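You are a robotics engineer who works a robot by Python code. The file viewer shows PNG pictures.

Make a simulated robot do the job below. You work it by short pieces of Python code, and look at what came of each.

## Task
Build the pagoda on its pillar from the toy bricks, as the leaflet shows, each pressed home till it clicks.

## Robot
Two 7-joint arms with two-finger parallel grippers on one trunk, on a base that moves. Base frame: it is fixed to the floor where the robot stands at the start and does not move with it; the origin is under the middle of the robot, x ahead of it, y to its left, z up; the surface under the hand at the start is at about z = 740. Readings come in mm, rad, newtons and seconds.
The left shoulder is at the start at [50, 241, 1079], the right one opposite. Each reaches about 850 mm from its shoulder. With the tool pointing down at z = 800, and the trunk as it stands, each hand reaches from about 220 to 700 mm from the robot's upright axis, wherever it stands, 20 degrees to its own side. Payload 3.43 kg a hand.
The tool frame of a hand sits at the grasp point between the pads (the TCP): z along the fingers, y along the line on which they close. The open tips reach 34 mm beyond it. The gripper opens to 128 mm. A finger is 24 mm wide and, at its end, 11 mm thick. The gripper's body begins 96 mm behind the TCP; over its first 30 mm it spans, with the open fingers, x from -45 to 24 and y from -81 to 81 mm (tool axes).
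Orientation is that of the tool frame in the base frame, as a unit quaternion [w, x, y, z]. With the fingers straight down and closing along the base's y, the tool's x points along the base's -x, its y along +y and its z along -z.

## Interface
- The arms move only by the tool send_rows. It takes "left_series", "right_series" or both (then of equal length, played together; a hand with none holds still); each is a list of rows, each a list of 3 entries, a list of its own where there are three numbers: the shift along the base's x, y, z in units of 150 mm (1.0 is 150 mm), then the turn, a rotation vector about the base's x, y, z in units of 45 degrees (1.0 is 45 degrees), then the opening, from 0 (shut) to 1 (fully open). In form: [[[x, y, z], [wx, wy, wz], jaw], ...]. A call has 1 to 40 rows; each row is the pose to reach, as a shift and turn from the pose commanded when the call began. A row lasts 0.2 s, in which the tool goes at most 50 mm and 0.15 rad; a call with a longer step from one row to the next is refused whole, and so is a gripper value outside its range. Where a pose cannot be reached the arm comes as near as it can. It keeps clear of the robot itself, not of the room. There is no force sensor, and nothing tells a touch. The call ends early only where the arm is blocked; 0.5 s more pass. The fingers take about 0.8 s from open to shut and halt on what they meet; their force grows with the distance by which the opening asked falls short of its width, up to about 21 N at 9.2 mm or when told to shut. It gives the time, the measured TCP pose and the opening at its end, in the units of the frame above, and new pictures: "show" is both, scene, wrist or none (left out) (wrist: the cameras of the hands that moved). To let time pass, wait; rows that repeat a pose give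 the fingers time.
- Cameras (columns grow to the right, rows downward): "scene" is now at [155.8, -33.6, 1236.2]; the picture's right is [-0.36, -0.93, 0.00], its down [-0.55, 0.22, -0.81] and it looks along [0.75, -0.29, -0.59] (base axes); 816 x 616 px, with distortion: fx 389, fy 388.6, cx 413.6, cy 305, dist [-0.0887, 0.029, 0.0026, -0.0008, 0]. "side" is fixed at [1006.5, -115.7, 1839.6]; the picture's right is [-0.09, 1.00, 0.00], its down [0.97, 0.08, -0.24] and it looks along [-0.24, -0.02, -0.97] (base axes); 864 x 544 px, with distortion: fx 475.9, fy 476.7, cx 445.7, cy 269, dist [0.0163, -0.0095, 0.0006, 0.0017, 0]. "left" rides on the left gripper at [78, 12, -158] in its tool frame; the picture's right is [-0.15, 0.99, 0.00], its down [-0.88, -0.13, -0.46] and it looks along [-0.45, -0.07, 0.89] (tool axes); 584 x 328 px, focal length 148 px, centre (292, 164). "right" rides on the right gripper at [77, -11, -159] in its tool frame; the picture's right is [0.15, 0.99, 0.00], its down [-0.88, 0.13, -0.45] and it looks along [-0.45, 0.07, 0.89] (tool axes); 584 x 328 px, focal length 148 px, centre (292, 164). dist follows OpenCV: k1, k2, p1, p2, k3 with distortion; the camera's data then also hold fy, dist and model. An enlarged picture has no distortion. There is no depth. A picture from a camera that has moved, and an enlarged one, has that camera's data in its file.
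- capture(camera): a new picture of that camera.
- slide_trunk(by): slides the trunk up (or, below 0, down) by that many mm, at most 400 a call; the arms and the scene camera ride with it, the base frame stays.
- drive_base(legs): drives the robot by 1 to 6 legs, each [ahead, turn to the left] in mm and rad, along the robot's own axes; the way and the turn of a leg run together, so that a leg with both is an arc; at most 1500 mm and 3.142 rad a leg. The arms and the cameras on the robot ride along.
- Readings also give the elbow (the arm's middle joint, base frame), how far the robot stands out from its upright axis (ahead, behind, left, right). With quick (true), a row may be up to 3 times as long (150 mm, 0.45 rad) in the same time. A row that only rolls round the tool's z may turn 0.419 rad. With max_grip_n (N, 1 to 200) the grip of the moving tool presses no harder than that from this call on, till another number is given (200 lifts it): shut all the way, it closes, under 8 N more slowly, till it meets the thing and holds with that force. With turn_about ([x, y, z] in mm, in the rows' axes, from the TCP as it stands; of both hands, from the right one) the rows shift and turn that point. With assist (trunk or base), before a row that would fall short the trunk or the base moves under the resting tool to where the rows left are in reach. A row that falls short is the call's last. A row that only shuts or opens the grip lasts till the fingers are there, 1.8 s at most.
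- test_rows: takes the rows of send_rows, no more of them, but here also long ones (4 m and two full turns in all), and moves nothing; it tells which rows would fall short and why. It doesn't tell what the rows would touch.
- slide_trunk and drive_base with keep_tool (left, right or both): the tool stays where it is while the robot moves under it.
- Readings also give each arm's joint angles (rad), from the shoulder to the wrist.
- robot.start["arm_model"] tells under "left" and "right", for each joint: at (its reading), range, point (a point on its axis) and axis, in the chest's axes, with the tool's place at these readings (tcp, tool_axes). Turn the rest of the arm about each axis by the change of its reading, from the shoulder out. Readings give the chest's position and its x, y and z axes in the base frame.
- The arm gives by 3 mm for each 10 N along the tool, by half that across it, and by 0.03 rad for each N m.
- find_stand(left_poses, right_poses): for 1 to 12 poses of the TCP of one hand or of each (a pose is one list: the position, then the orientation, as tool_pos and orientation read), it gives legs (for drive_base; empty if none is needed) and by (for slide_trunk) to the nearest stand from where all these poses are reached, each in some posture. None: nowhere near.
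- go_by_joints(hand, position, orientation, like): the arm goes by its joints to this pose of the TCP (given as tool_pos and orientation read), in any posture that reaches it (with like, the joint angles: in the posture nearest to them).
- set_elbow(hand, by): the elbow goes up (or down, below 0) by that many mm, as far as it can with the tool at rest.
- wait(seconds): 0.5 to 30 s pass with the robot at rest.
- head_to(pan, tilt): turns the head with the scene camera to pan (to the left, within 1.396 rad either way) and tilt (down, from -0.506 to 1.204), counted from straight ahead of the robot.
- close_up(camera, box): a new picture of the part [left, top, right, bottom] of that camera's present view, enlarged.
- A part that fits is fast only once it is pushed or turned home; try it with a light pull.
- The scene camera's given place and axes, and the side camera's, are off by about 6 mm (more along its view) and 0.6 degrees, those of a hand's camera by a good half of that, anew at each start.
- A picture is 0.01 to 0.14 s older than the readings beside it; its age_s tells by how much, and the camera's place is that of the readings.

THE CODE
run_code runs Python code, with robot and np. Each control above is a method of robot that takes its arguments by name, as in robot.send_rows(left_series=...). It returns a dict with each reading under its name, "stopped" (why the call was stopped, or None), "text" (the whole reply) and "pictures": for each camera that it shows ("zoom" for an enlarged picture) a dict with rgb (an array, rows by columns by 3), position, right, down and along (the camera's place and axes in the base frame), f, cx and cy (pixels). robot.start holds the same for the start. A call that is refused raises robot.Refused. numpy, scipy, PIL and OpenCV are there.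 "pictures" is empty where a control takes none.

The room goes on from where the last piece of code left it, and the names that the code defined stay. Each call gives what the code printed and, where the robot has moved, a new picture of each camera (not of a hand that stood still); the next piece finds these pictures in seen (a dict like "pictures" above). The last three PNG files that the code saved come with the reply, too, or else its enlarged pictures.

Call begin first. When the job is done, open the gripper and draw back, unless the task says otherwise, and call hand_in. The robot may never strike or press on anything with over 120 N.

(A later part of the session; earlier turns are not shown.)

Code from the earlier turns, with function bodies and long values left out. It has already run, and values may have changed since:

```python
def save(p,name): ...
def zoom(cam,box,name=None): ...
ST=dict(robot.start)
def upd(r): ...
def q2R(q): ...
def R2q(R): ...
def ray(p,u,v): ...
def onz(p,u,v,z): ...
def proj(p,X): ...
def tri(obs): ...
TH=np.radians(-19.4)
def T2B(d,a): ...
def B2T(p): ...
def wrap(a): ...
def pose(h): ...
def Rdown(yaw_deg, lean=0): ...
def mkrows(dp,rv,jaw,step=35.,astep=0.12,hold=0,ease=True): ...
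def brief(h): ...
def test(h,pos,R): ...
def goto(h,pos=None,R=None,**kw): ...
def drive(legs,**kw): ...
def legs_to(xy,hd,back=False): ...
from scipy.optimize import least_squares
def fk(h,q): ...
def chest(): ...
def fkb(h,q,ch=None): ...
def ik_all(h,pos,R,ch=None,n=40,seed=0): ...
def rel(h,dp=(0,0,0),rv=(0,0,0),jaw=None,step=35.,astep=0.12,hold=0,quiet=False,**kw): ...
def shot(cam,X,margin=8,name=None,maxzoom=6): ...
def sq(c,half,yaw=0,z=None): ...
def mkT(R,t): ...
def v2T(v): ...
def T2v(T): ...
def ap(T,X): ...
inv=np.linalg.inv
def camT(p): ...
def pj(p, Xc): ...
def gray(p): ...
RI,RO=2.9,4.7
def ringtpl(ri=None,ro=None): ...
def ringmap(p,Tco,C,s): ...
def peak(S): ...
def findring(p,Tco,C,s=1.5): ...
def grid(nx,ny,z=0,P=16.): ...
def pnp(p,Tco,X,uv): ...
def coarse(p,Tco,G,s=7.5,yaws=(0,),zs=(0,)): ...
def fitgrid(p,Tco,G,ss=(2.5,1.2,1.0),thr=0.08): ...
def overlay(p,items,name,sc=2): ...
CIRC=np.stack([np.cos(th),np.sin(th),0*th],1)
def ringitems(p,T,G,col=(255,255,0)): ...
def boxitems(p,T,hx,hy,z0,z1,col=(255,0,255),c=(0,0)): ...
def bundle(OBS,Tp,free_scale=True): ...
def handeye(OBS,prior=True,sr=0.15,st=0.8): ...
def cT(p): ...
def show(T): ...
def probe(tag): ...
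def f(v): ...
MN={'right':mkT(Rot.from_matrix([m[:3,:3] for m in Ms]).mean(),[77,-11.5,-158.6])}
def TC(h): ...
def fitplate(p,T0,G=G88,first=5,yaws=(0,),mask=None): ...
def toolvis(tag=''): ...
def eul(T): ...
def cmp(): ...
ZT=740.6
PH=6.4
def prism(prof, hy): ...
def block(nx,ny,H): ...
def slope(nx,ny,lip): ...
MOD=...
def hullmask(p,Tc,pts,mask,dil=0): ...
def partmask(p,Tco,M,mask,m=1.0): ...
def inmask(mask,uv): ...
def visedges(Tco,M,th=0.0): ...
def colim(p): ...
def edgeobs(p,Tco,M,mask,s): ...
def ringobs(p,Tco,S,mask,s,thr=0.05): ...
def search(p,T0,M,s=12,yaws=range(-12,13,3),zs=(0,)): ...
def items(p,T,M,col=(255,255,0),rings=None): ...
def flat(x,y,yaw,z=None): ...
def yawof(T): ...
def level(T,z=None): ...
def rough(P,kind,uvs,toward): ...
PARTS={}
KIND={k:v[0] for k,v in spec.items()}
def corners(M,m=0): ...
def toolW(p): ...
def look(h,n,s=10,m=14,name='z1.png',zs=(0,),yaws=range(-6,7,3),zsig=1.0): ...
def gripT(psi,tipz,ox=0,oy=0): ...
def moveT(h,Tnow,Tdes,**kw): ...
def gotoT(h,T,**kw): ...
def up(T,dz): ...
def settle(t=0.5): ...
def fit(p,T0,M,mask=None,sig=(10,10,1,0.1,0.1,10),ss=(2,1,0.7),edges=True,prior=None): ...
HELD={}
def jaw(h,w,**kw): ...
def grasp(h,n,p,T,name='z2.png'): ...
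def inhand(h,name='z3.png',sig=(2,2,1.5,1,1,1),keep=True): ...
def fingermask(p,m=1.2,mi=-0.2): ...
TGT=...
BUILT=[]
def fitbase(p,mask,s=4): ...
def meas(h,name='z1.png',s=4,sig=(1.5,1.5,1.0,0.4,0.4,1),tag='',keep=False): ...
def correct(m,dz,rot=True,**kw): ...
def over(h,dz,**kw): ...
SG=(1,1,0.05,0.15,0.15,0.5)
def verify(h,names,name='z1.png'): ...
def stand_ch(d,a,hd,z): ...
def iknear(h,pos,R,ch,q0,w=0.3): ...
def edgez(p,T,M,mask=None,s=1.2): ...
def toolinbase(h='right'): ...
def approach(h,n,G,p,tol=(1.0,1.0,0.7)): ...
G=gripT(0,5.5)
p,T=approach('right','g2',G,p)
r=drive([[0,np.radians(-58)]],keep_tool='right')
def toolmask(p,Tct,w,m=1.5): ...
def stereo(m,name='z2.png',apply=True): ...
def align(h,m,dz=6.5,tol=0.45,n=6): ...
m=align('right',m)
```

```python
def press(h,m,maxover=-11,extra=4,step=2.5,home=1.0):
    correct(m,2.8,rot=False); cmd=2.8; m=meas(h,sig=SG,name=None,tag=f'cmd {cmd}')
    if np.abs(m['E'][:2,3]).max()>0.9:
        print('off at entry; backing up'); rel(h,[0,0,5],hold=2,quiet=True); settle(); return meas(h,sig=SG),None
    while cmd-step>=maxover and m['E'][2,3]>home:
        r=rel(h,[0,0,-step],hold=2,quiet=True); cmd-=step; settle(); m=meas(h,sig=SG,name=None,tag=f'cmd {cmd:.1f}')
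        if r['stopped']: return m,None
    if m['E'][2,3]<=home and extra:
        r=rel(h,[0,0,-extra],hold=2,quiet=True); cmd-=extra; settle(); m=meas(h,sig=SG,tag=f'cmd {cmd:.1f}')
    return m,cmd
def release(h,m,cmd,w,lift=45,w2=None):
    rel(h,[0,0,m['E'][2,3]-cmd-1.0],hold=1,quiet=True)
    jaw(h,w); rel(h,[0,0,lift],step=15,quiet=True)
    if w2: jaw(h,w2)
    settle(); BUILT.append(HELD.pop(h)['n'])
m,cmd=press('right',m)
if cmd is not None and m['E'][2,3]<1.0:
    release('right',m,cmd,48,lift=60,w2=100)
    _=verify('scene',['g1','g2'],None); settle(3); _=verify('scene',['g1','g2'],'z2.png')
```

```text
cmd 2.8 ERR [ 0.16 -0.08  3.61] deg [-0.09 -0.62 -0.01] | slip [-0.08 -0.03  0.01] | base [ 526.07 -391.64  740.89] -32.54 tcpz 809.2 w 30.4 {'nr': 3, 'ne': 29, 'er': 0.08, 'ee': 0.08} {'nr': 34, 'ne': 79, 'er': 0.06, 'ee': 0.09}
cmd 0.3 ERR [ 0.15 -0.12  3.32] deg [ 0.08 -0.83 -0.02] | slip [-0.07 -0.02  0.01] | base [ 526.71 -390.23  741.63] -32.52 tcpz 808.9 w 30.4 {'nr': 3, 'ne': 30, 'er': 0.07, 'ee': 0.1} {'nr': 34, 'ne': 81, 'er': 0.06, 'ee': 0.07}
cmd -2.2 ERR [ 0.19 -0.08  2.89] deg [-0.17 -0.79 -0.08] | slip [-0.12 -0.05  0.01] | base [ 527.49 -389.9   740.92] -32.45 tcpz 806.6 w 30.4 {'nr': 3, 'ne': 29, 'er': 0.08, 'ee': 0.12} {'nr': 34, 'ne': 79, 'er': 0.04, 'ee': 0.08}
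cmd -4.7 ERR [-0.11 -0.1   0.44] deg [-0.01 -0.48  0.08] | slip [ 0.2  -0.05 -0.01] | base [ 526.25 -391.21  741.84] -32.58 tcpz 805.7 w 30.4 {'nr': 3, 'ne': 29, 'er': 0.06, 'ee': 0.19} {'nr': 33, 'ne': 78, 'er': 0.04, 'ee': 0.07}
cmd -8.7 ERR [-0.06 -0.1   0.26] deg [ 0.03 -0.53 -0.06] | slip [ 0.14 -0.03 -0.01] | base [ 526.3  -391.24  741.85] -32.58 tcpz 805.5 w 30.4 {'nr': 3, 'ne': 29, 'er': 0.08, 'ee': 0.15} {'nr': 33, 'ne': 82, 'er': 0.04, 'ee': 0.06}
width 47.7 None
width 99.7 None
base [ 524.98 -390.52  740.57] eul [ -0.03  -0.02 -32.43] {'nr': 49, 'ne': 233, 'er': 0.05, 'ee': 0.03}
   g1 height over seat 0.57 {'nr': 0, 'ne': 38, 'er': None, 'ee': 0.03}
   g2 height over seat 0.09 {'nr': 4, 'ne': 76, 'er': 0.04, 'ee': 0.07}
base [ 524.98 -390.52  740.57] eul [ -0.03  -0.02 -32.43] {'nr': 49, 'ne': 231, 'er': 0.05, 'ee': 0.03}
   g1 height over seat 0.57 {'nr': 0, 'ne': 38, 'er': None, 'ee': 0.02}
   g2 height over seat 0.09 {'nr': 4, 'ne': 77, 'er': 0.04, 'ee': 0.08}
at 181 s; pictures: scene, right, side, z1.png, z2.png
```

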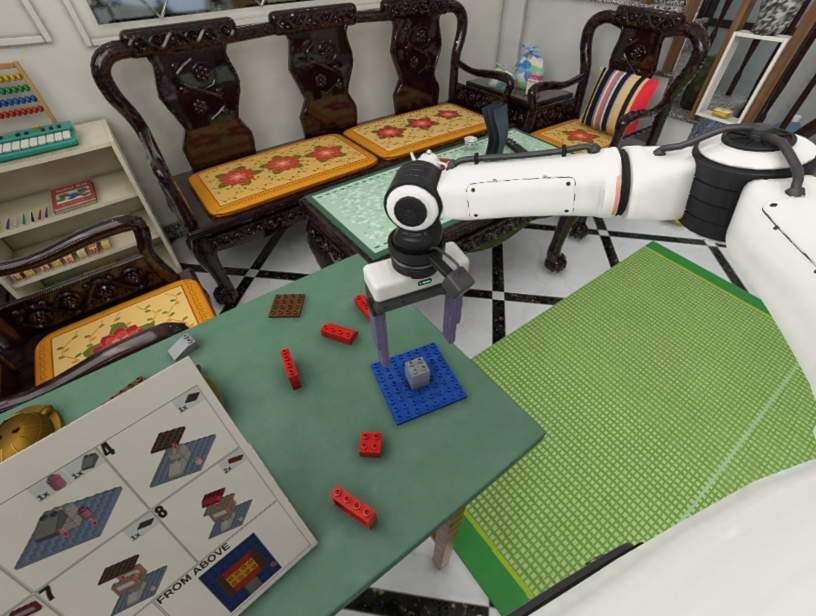

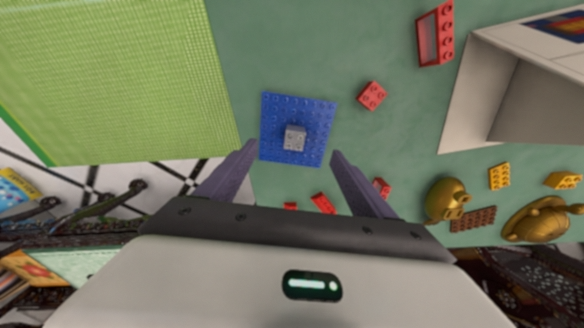

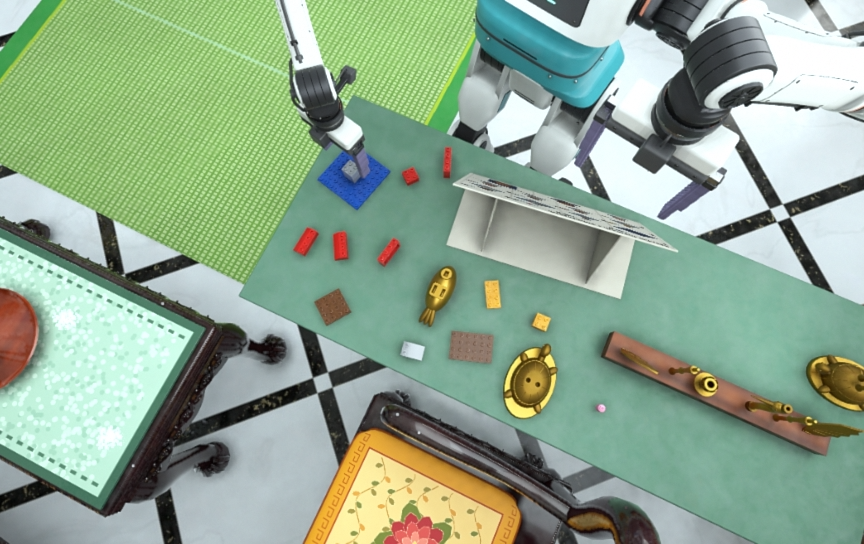

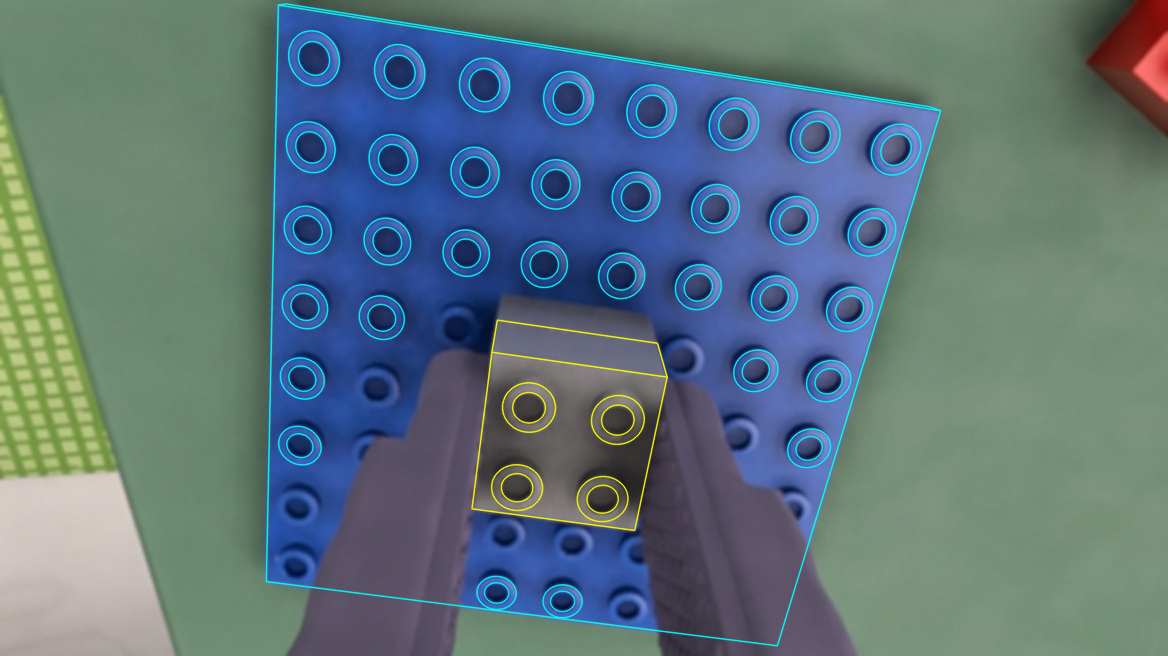

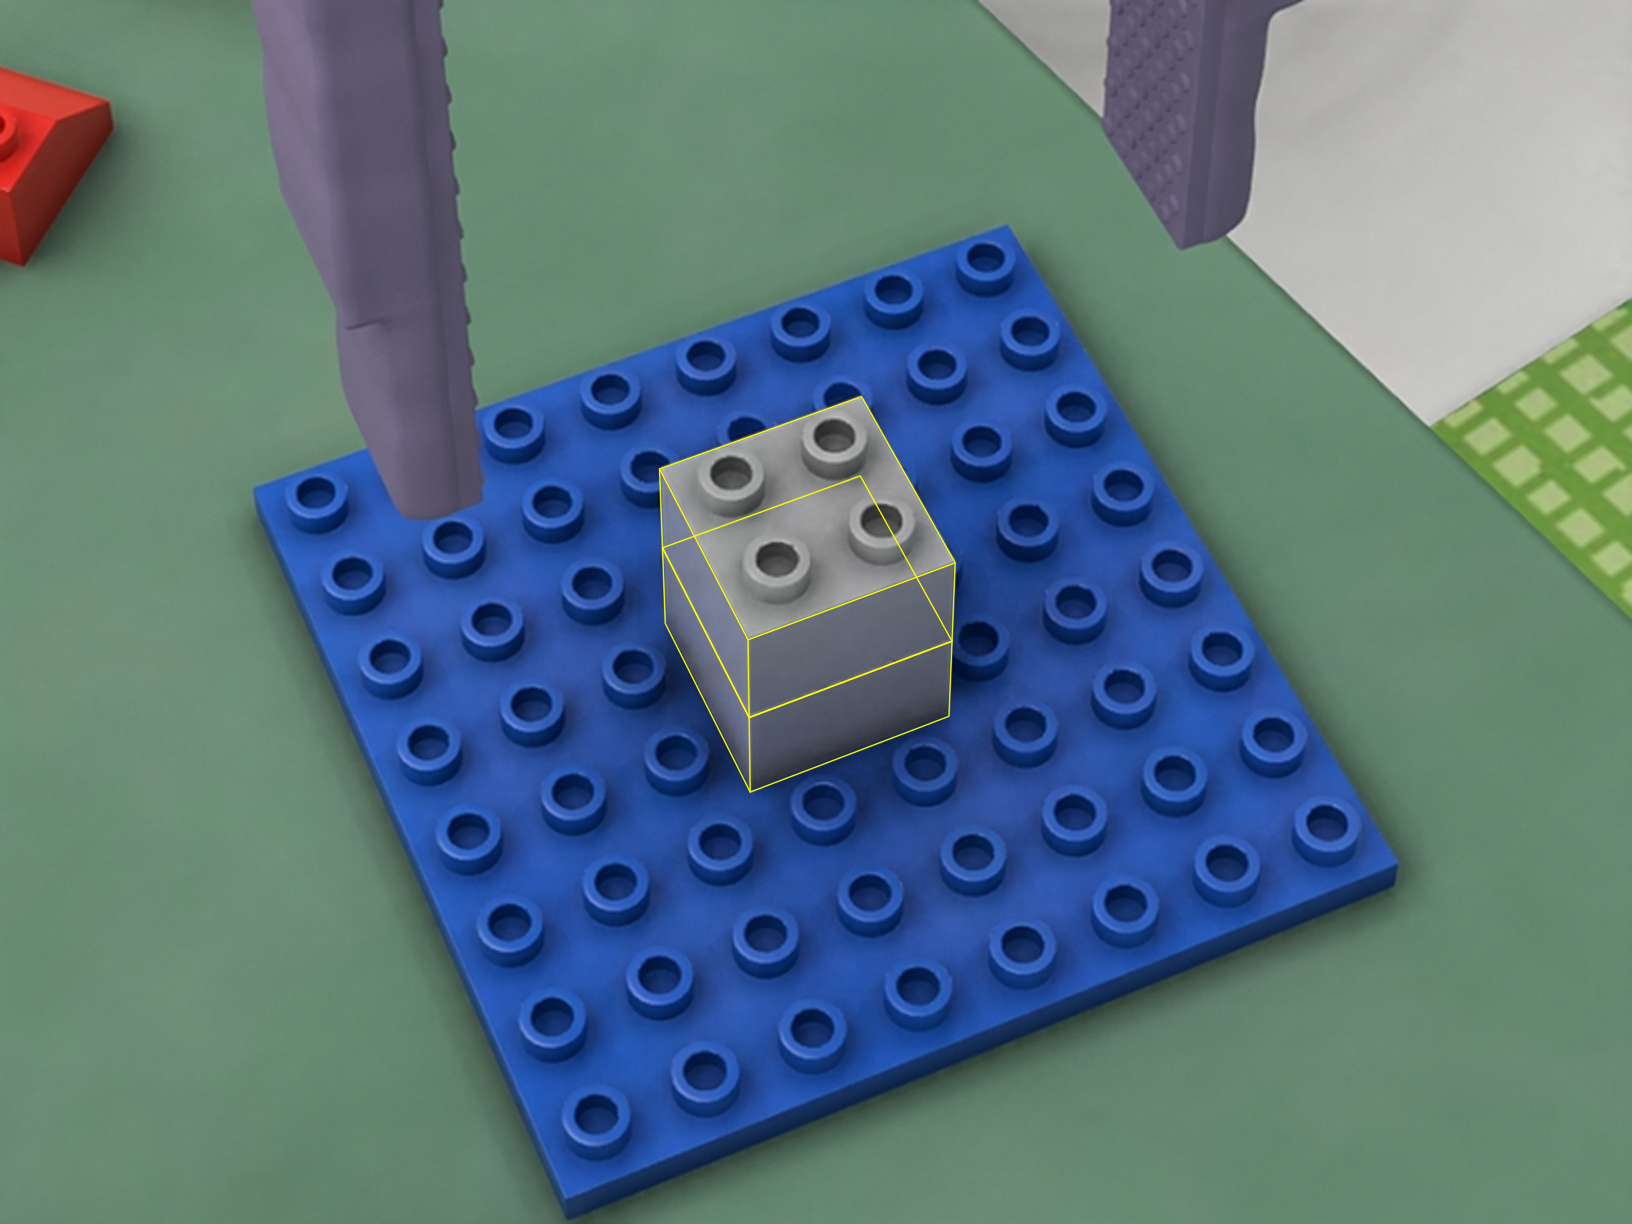

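```python
def turn_to(hd,**kw):
    return drive([[0,wrap(TH+np.radians(hd)-ST['robot x, y, heading'][2])]],**kw)
goto('right',np.r_[T2B(290,150),930],Rdown(-32.6),jaw=0.55)
r=turn_to(50,keep_tool='right'); print(brief('right'),ST['right_joint angles'])
r=goto('right',np.r_[T2B(450,230),920],Rdown(-60))
G=gripT(0,7.5,ox=6)
if not r['short']: r=goto('right',np.r_[PARTS['gs'][:2,3],900],Rdown(-97)); print(ST['right_joint angles'],B2T(ST['right_elbow']))
if not r['short']:
    r=gotoT('right',up(PARTS['gs']@G,45),hold=2); settle()
    p,T=look('right','gs',s=10,m=18); print('tool in part',show(inv(PARTS['gs'])@toolW(p)),ST['right_joint angles'])
```

```text
right p=[ 624.9 -376.4  933.7] yaw=-32.63 zaxis=[-0.28 -0.16] w=70.9 elbow=[328.7, -432.3, 1182.1] chestz=1164.6 stop=None
base [209.8, 40.2, 0.544] table coords [-237.61  403.17] hd rel 50.6 None 191.4
right p=[ 627.3 -372.8  932.1] yaw=-32.27 zaxis=[-0.41  0.24] w=70.9 elbow=[341.6, -448.7, 1132.5] chestz=1160.8 stop=None [1.717, 2.309, -1.59, 2.086, 1.532, -1.7, 0.881]
right p=[ 798.7 -354.6  920. ] yaw=-60.16 zaxis=[ 0.1  -0.06] w=70.9 elbow=[505.9, -421.1, 1160.6] chestz=1164.0 stop=None
right p=[ 941.8 -197.6  900.9] yaw=-96.89 zaxis=[-0.26 -0.23] w=70.9 elbow=[655.1, -282.0, 1166.4] chestz=1168.4 stop=None
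[1.574, 1.075, -1.705, 0.89, 1.653, -1.475, 2.044] [289.43 247.17]
right p=[ 939.  -209.5  828.1] yaw=-96.97 zaxis=[ 0.16 -0.01] w=70.9 elbow=[651.8, -281.2, 1138.1] chestz=1168.3 stop=None
gs [ 934.8  -201.06  739.83] eul [  0.01  -0.01 -98.71] {'nr': 2, 'ne': 38, 'er': 0.13, 'ee': 0.02}
tool in part [ 8.62  4.64 87.99] eul [ 179.75   -0.11 -178.41] [1.398, 1.068, -1.684, 0.845, 1.686, -1.314, 2.002]
at 197 s; pictures: scene, right, left, side, z1.png
```

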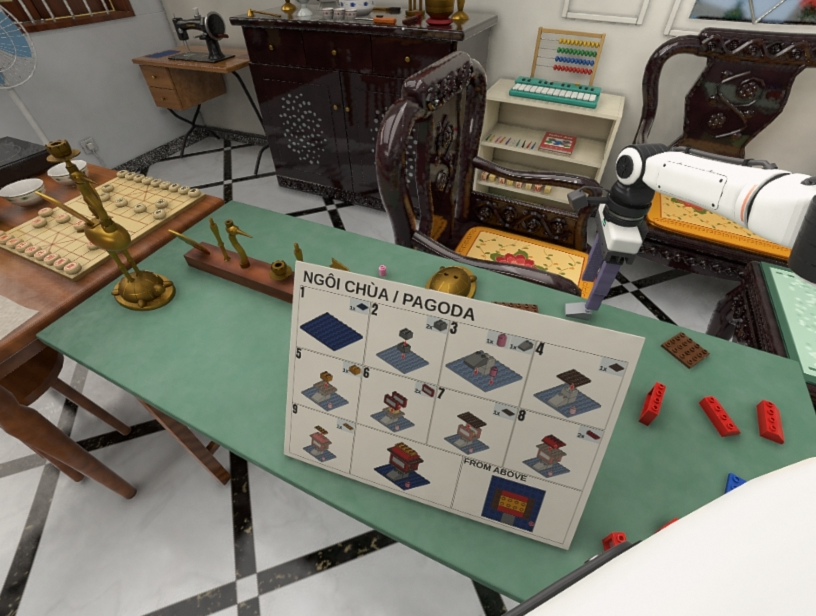

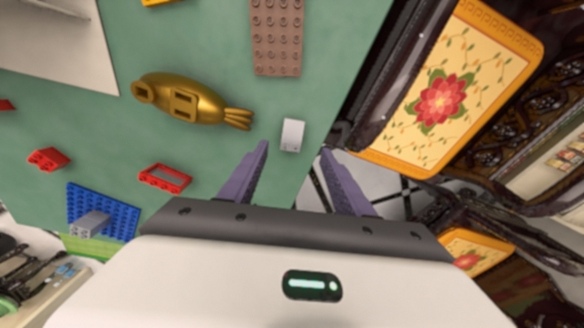

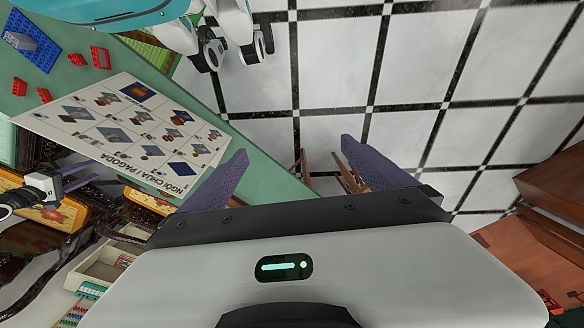

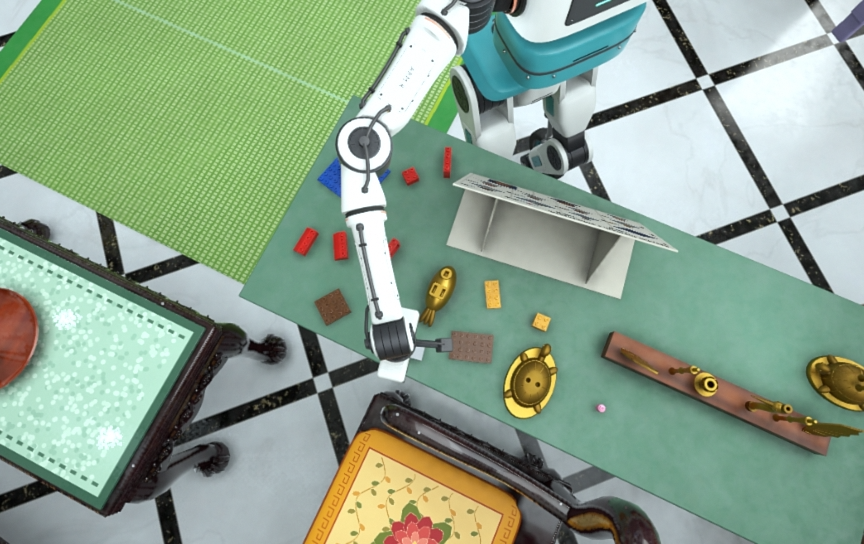

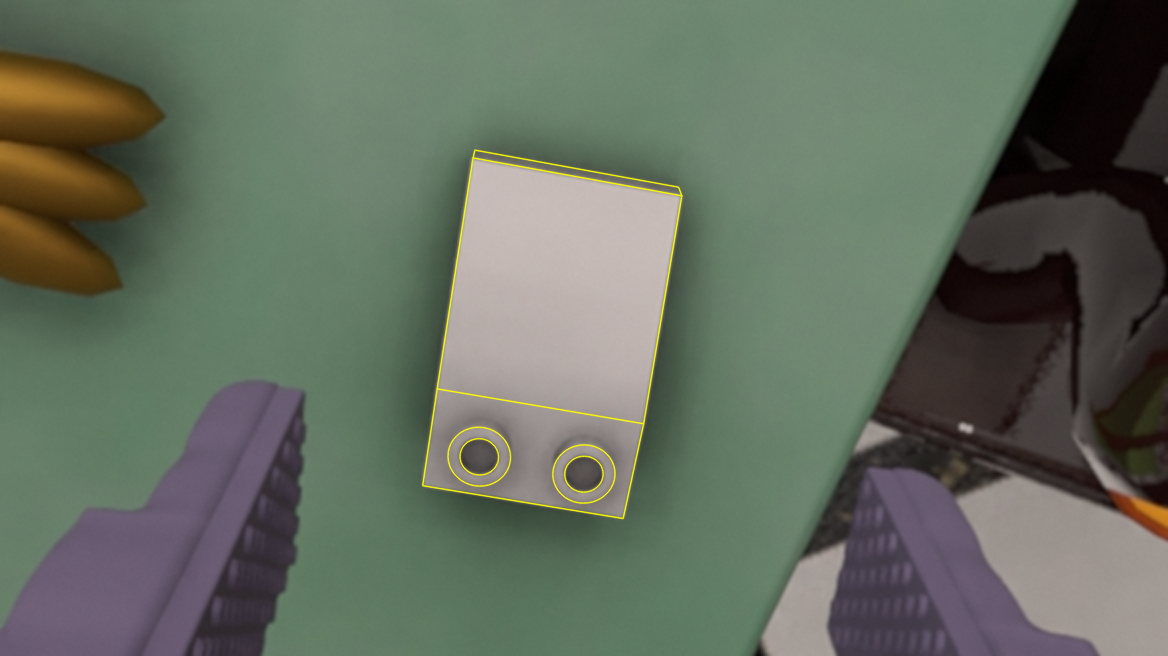

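```python
jaw('right',54)
p,T=approach('right','gs',G,p)
grasp('right','gs',p,T)
rel('right',[0,0,120],step=20); settle()
q,T1=inhand('right',sig=(1,1,0.5,0.2,0.2,0.5))
```

```text
width 53.7 None
gs [ 933.25 -199.7   739.56] eul [  0.01  -0.01 -98.71] {'nr': 2, 'ne': 46, 'er': 0.11, 'ee': 0.03}
  grip err (tool axes) [  2.55   0.79 -10.22] eul [-0.17  0.13 -0.07]
gs [ 933.48 -201.02  740.47] eul [  0.01  -0.01 -98.58] {'nr': 2, 'ne': 47, 'er': 0.08, 'ee': 0.03}
  grip err (tool axes) [-0.1   0.   -0.33] eul [ 0.35 -0.04 -0.04]
width 30.3 None
in tool [ 6.02  0.3  41.78] eul [-179.64   -0.02  179.96] {'nr': 2, 'ne': 34, 'er': 0.07, 'ee': 0.04} w 30.3
right p=[ 935.1 -205.9  902.7] yaw=-98.51 zaxis=[-0.32  0.02] w=30.3 elbow=[649.2, -290.9, 1163.6] chestz=1166.5 stop=None
in tool [ 6.01  0.3  41.92] eul [-179.64   -0.1   179.9 ] {'nr': 2, 'ne': 34, 'er': 0.03, 'ee': 0.09} w 30.3
at 205 s; pictures: scene, right, side, z1.png, z2.png, z3.png
```

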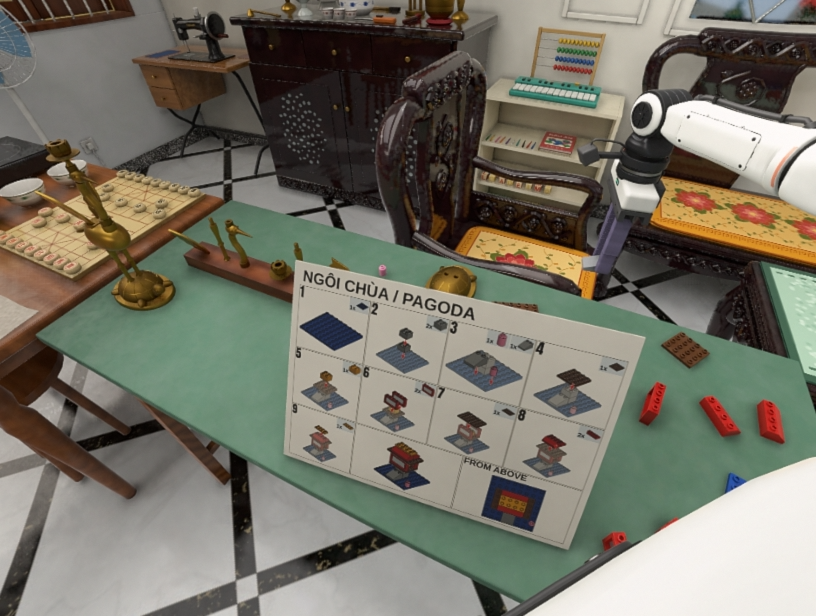

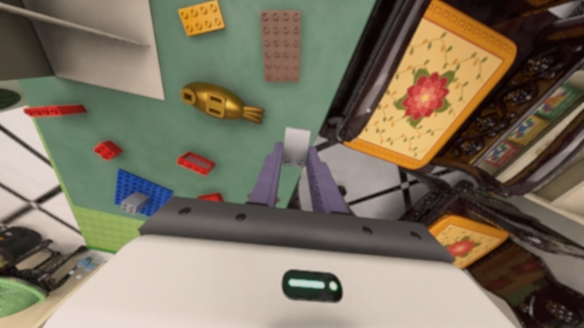

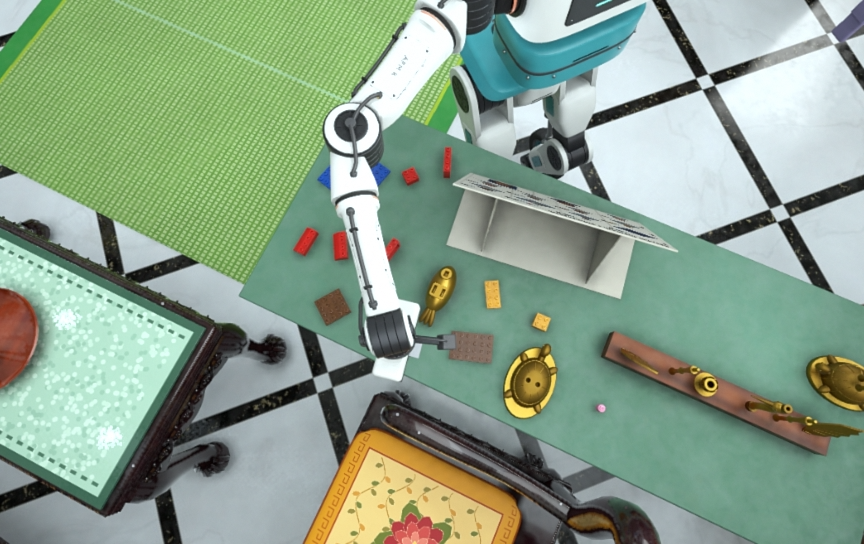

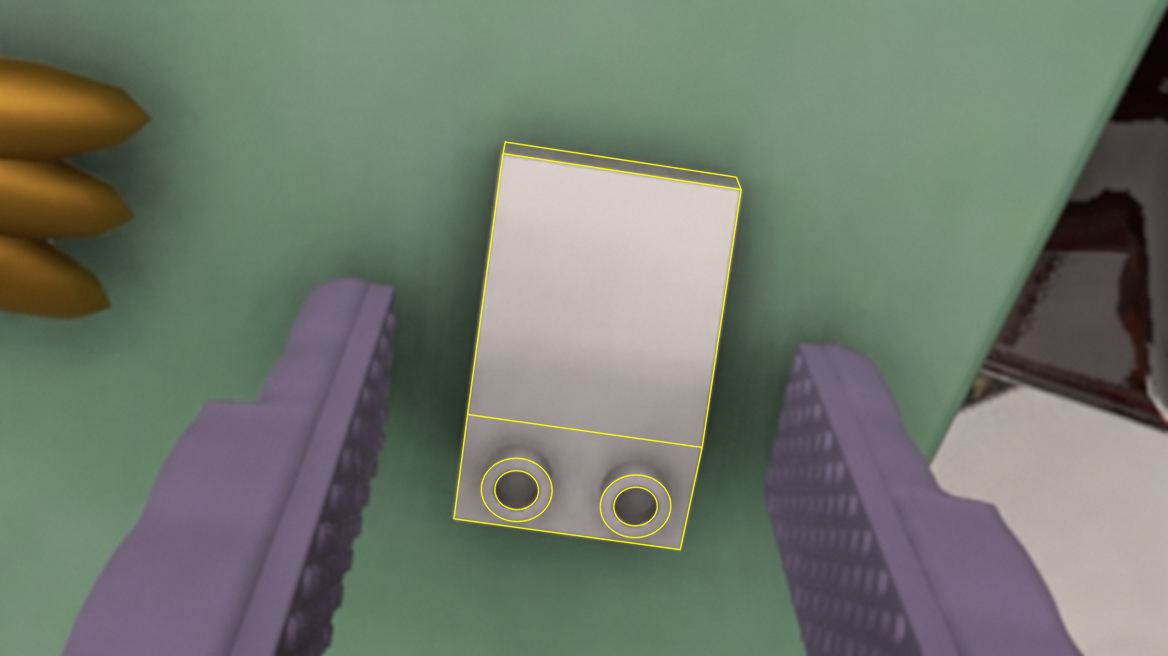

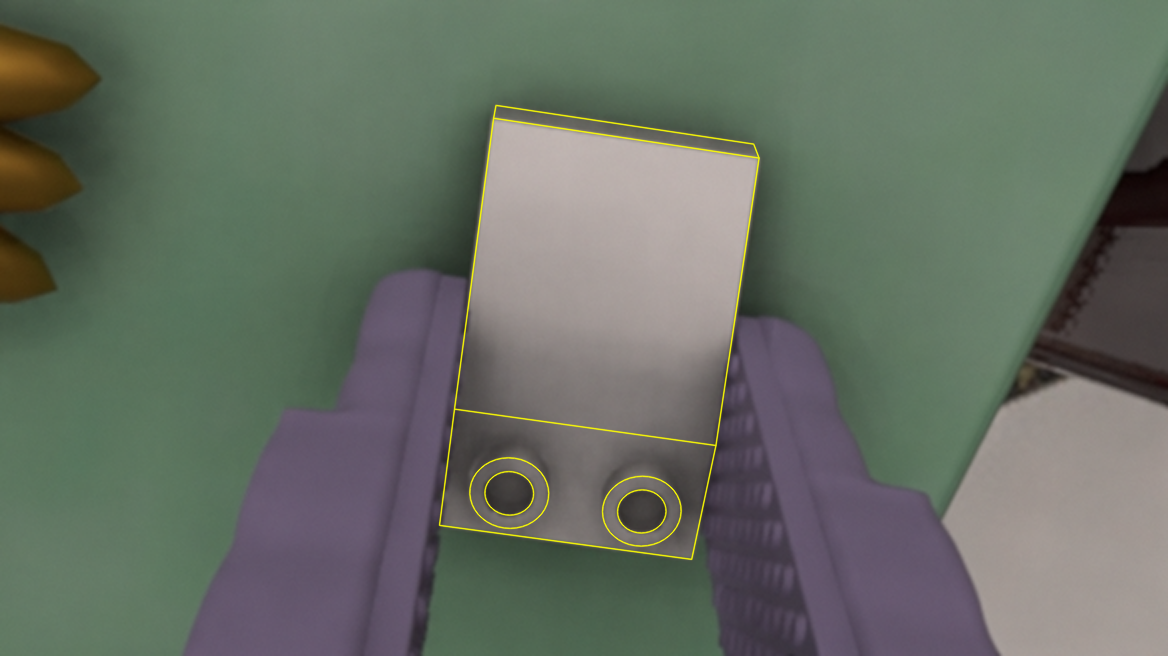

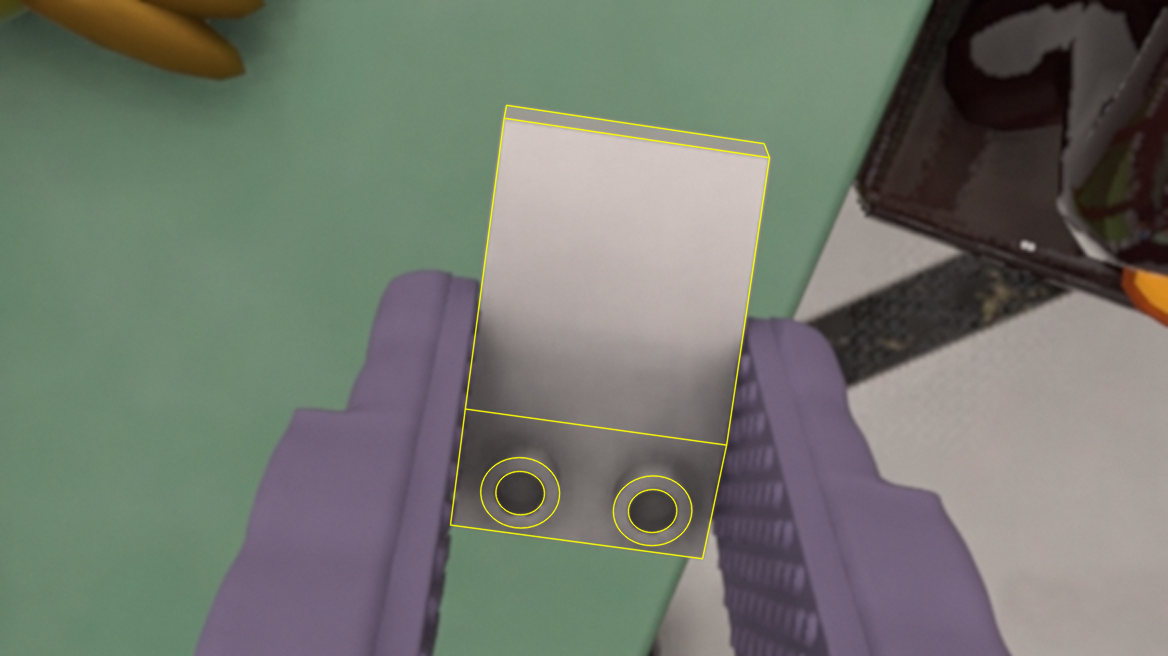

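```python
def over(h,dz,off=(0,0),**kw):
    n=HELD[h]['n']; Wt=level(PARTS['base'],ZT)@v2T([off[0],off[1],dz,0,0,0])@TGT[n]
    return gotoT(h,Wt@inv(TC(h)@HELD[h]['T']),**kw)
def back_to_plate(z=930):
    goto('right',np.r_[T2B(450,220),z],Rdown(-45),quiet=True)
    goto('right',np.r_[T2B(290,150),z],Rdown(-32.6),quiet=True)
    r=turn_to(-12,keep_tool='right'); print(brief('right'),ST['right_joint angles'])
back_to_plate()
over('right',70,off=(-8,0)); over('right',50,off=(-8,0),hold=2); settle()
m=meas('right',sig=SG,s=7)
over('right',16,off=(-7,0),hold=2); settle()
m=meas('right',sig=SG); m=stereo(m)
```

```text
base [213.1, 39.7, -0.516] table coords [-234.33  403.79] hd rel -10.2 None 217.6
right p=[ 637.5 -358.5  931.6] yaw=-31.07 zaxis=[ 0.19 -0.17] w=30.3 elbow=[341.2, -426.7, 1158.8] chestz=1163.0 stop=None [1.545, 0.386, -1.51, 1.192, 1.525, -1.607, 0.833]
right p=[ 489.1 -371.8  858.9] yaw=-32.63 zaxis=[ 0.16 -0.28] w=30.3 elbow=[214.2, -491.2, 1125.7] chestz=1158.4 stop=None
right p=[ 490.8 -366.7  839.9] yaw=-32.63 zaxis=[-0.3  -0.63] w=30.3 elbow=[222.8, -491.0, 1116.6] chestz=1158.4 stop=None
 ERR [-8.75  0.36 50.72] deg [-0.38  0.07 -0.15] | slip [ 0.03  0.14 -0.01] | base [ 524.24 -391.12  741.71] -32.35 tcpz 840.0 w 30.3 {'nr': 2, 'ne': 34, 'er': 0.05, 'ee': 0.11} {'nr': 15, 'ne': 150, 'er': 0.08, 'ee': 0.09}
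right p=[ 489.2 -369.5  802.2] yaw=-32.52 zaxis=[ 0.01 -0.36] w=30.3 elbow=[222.1, -487.9, 1100.7] chestz=1158.4 stop=None
 ERR [-7.23 -1.35 14.4 ] deg [ 0.09 -0.06 -0.16] | slip [ 0.03  0.12 -0.01] | base [ 524.66 -390.78  741.79] -32.51 tcpz 802.5 w 30.3 {'nr': 2, 'ne': 35, 'er': 0.09, 'ee': 0.1} {'nr': 9, 'ne': 116, 'er': 0.09, 'ee': 0.08}
stereo: along ray -2.26 miss 0.12 angle 19.0 ERR [-8.23 -1.51 16.43] {'nr': 0, 'ne': 47, 'er': None, 'ee': 0.1} {'nr': 14, 'ne': 127, 'er': 0.09, 'ee': 0.07}
at 222 s; pictures: scene, right, left, side, z1.png, z2.png
```

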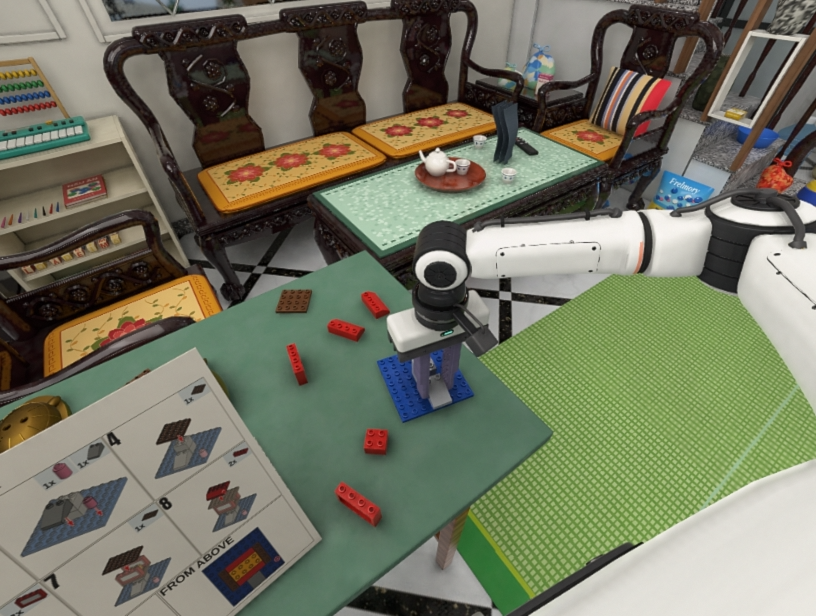

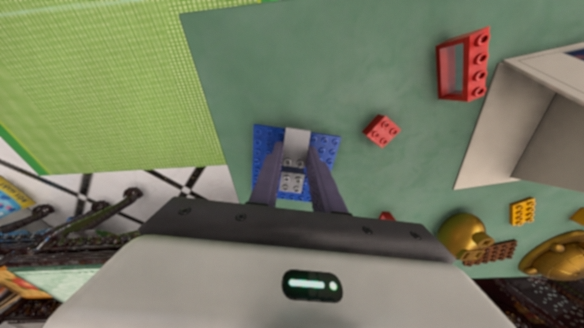

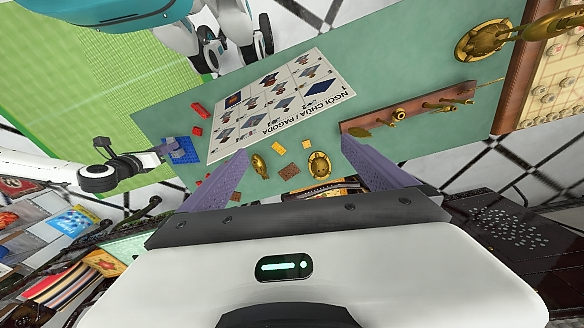

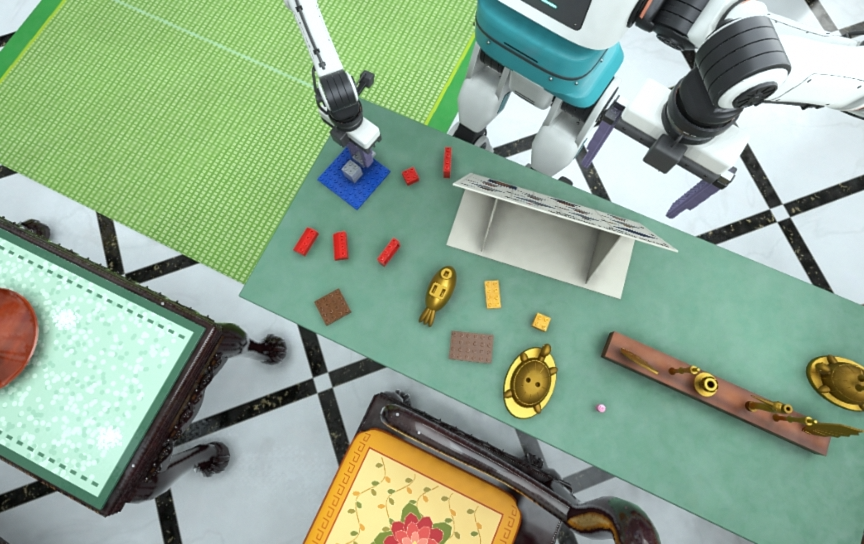

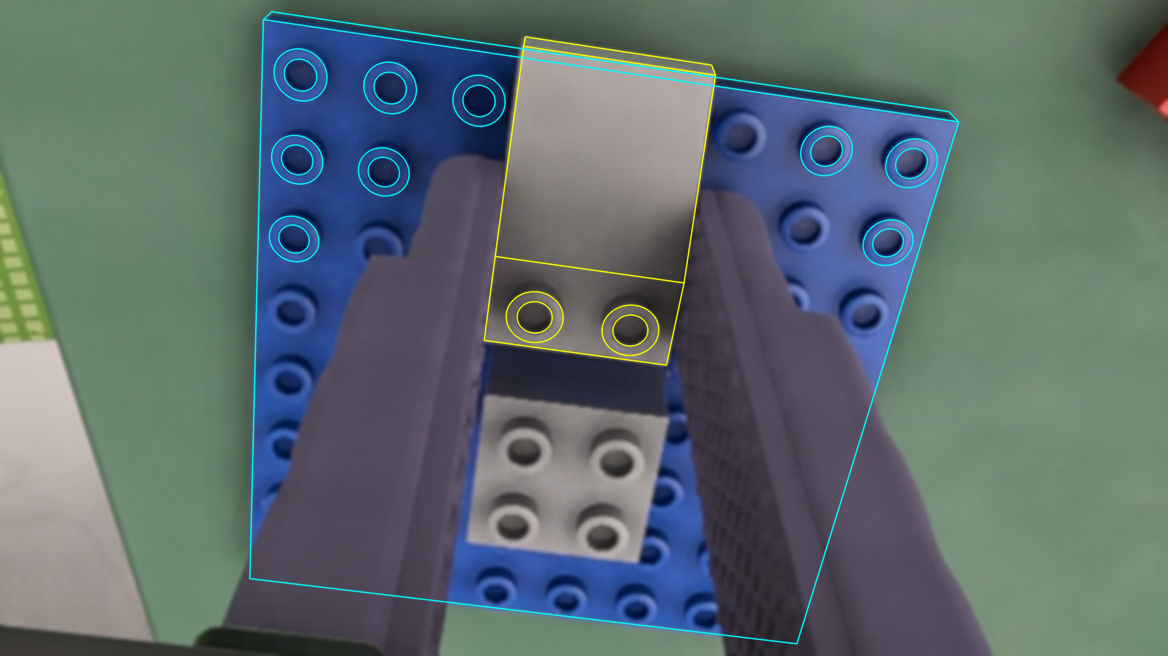

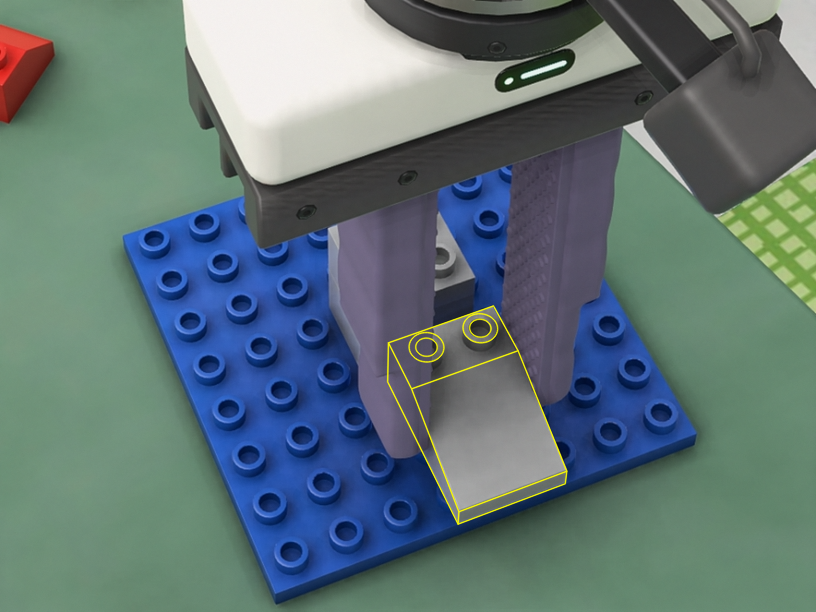

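```python
def fingermask(p,m=0.8,mi=-0.2):
    mask=np.zeros(p['rgb'].shape[:2],np.uint8)
    if p.get('cam') not in MN: return mask
    T=inv(TC(p['cam'])); w=p['width']/2
    for sg in(-1,1):
        hullmask(p,T,[[x,sg*y,z] for x in(-12-m,12+m) for y in(w-mi,w+11+m) for z in(34+m,-70)],mask)
        hullmask(p,T,[[x,sg*y,z] for x in(-12,12) for y in(w-mi,w+16+m) for z in(0,-70)],mask)
    hullmask(p,T,[[x,y,z] for x in(-45,26) for y in(-85,85) for z in(-94,-110)],mask)
    return mask
def topz(b): return TGT[b][2,3]+MOD[KIND[b]]['H']
def fitbase(p,mask,s=4,use=None):
    T0=inv(cT(p))@level(PARTS['base'],ZT); prior=T0
    comp=[('base',np.eye(4),MOD['base'],PH)]+[(b,TGT[b],MOD[KIND[b]],topz(b)) for b in BUILT]
    def masks(T):
        out=[]
        for b,Tr,M,tz in comp:
            m=mask.copy()
            for b2,Tr2,M2,tz2 in comp:
                if tz2>tz+0.1: partmask(p,T@Tr2,M2,m)
            out.append(m)
        return out
    ms=masks(T0); T=T0
    if s:
        S=np.array([ap(Tr,C) for (b,Tr,M,tz),m in zip(comp,ms) for C in M['S'] if not inmask(m,pj(p,ap(T0@Tr,C+CIRC[::4]*RO))).any()])
        T=coarse(p,T0,S[::max(1,len(S)//16)],s=s,yaws=(0,))
    sg=np.array((8,8,2,0.06,0.06,3))*[1,1,1,np.pi/180,np.pi/180,np.pi/180]
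    for s_ in (1.8,0.8):
        ms=masks(T); RX=[];RU=[];EX=[];EU=[];EN=[]
        for (b,Tr,M,tz),m in zip(comp,ms):
            if use is not None and b not in use: continue
            for C,u in ringobs(p,T@Tr,M['S'],m,s_): RX.append(ap(Tr,C)); RU.append(u)
            Mt=dict(M,E=[e for e in M['E'] if max(e[0][2],e[1][2])>0.1])
            for X,u,nr in edgeobs(p,T@Tr,Mt,m,s_): EX.append(ap(Tr,X)); EU.append(u); EN.append(nr)
        RX=np.reshape(RX,(-1,3));RU=np.reshape(RU,(-1,2));EX=np.reshape(EX,(-1,3));EU=np.reshape(EU,(-1,2));EN=np.reshape(EN,(-1,2))
        ppm=p['f']/T[2,3]; v0=T2v(inv(prior)@T); k=max(1,s_)
        def f(dv):
            v=v0+dv; Tt=prior@v2T(v)
            r=np.r_[(pj(p,ap(Tt,RX))-RU).ravel()/(0.08*ppm*k),((pj(p,ap(Tt,EX))-EU)*EN).sum(1)/(0.35*ppm*k)]
            return np.r_[np.sign(r)*np.sqrt(2*np.log1p(r*r/2)),v/sg]
        o=least_squares(f,np.zeros(6),x_scale=[1,1,1,.02,.02,.02]); T=prior@v2T(v0+o.x)
    er=np.linalg.norm(pj(p,ap(T,RX))-RU,axis=1)/ppm; ee=np.abs(((pj(p,ap(T,EX))-EU)*EN).sum(1))/ppm
    return T,dict(nr=len(RX),ne=len(EX),er=round(float(np.median(er)),2),ee=round(float(np.median(ee)),2)),RX
def correct(m,dz,rot=True,off=(0,0),**kw):
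    p=m['p']; h=m['h']; Wb=cT(p)@m['Tb']; Wt=cT(p)@m['Tp']@v2T([off[0],off[1],dz,0,0,0])@TGT[m['n']]
    Tn=toolW(p)
    if not rot: Wt=mkT(Wb[:3,:3],Wt[:3,3])
    kw.setdefault('hold',2); kw.setdefault('quiet',True); kw.setdefault('step',15)
    r=moveT(h,Tn,Wt@inv(Wb)@Tn,**kw); settle(); return r
m=meas('right',sig=SG,name=None); m=stereo(m,name=None)
correct(m,8,off=(-2.5,0)); m=meas('right',sig=SG); m=stereo(m)
```

```text
ERR [-7.71 -1.58 16.41] deg [ 0.09 -0.04  0.03] | slip [-0.45 -0.05  0.01] | base [ 524.61 -390.7   741.75] -32.48 tcpz 802.5 w 30.3 {'nr': 2, 'ne': 38, 'er': 0.52, 'ee': 0.08} {'nr': 16, 'ne': 123, 'er': 0.05, 'ee': 0.06}
stereo: along ray 0.58 miss 0.17 angle 19.0 ERR [-7.45 -1.54 15.89] {'nr': 1, 'ne': 47, 'er': 0.19, 'ee': 0.07} {'nr': 14, 'ne': 87, 'er': 0.02, 'ee': 0.06}
 ERR [-3.21  0.34  7.58] deg [ 0.07  0.04 -0.02] | slip [0.16 0.02 0.01] | base [ 524.69 -390.2   741.19] -32.51 tcpz 795.3 w 30.3 {'nr': 2, 'ne': 36, 'er': 0.37, 'ee': 0.07} {'nr': 17, 'ne': 126, 'er': 0.05, 'ee': 0.08}
stereo: along ray -0.15 miss 0.05 angle 19.0 ERR [-3.27  0.33  7.72] {'nr': 1, 'ne': 49, 'er': 0.26, 'ee': 0.07} {'nr': 13, 'ne': 89, 'er': 0.03, 'ee': 0.06}
at 223 s; pictures: scene, right, side, z1.png, z2.png
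```

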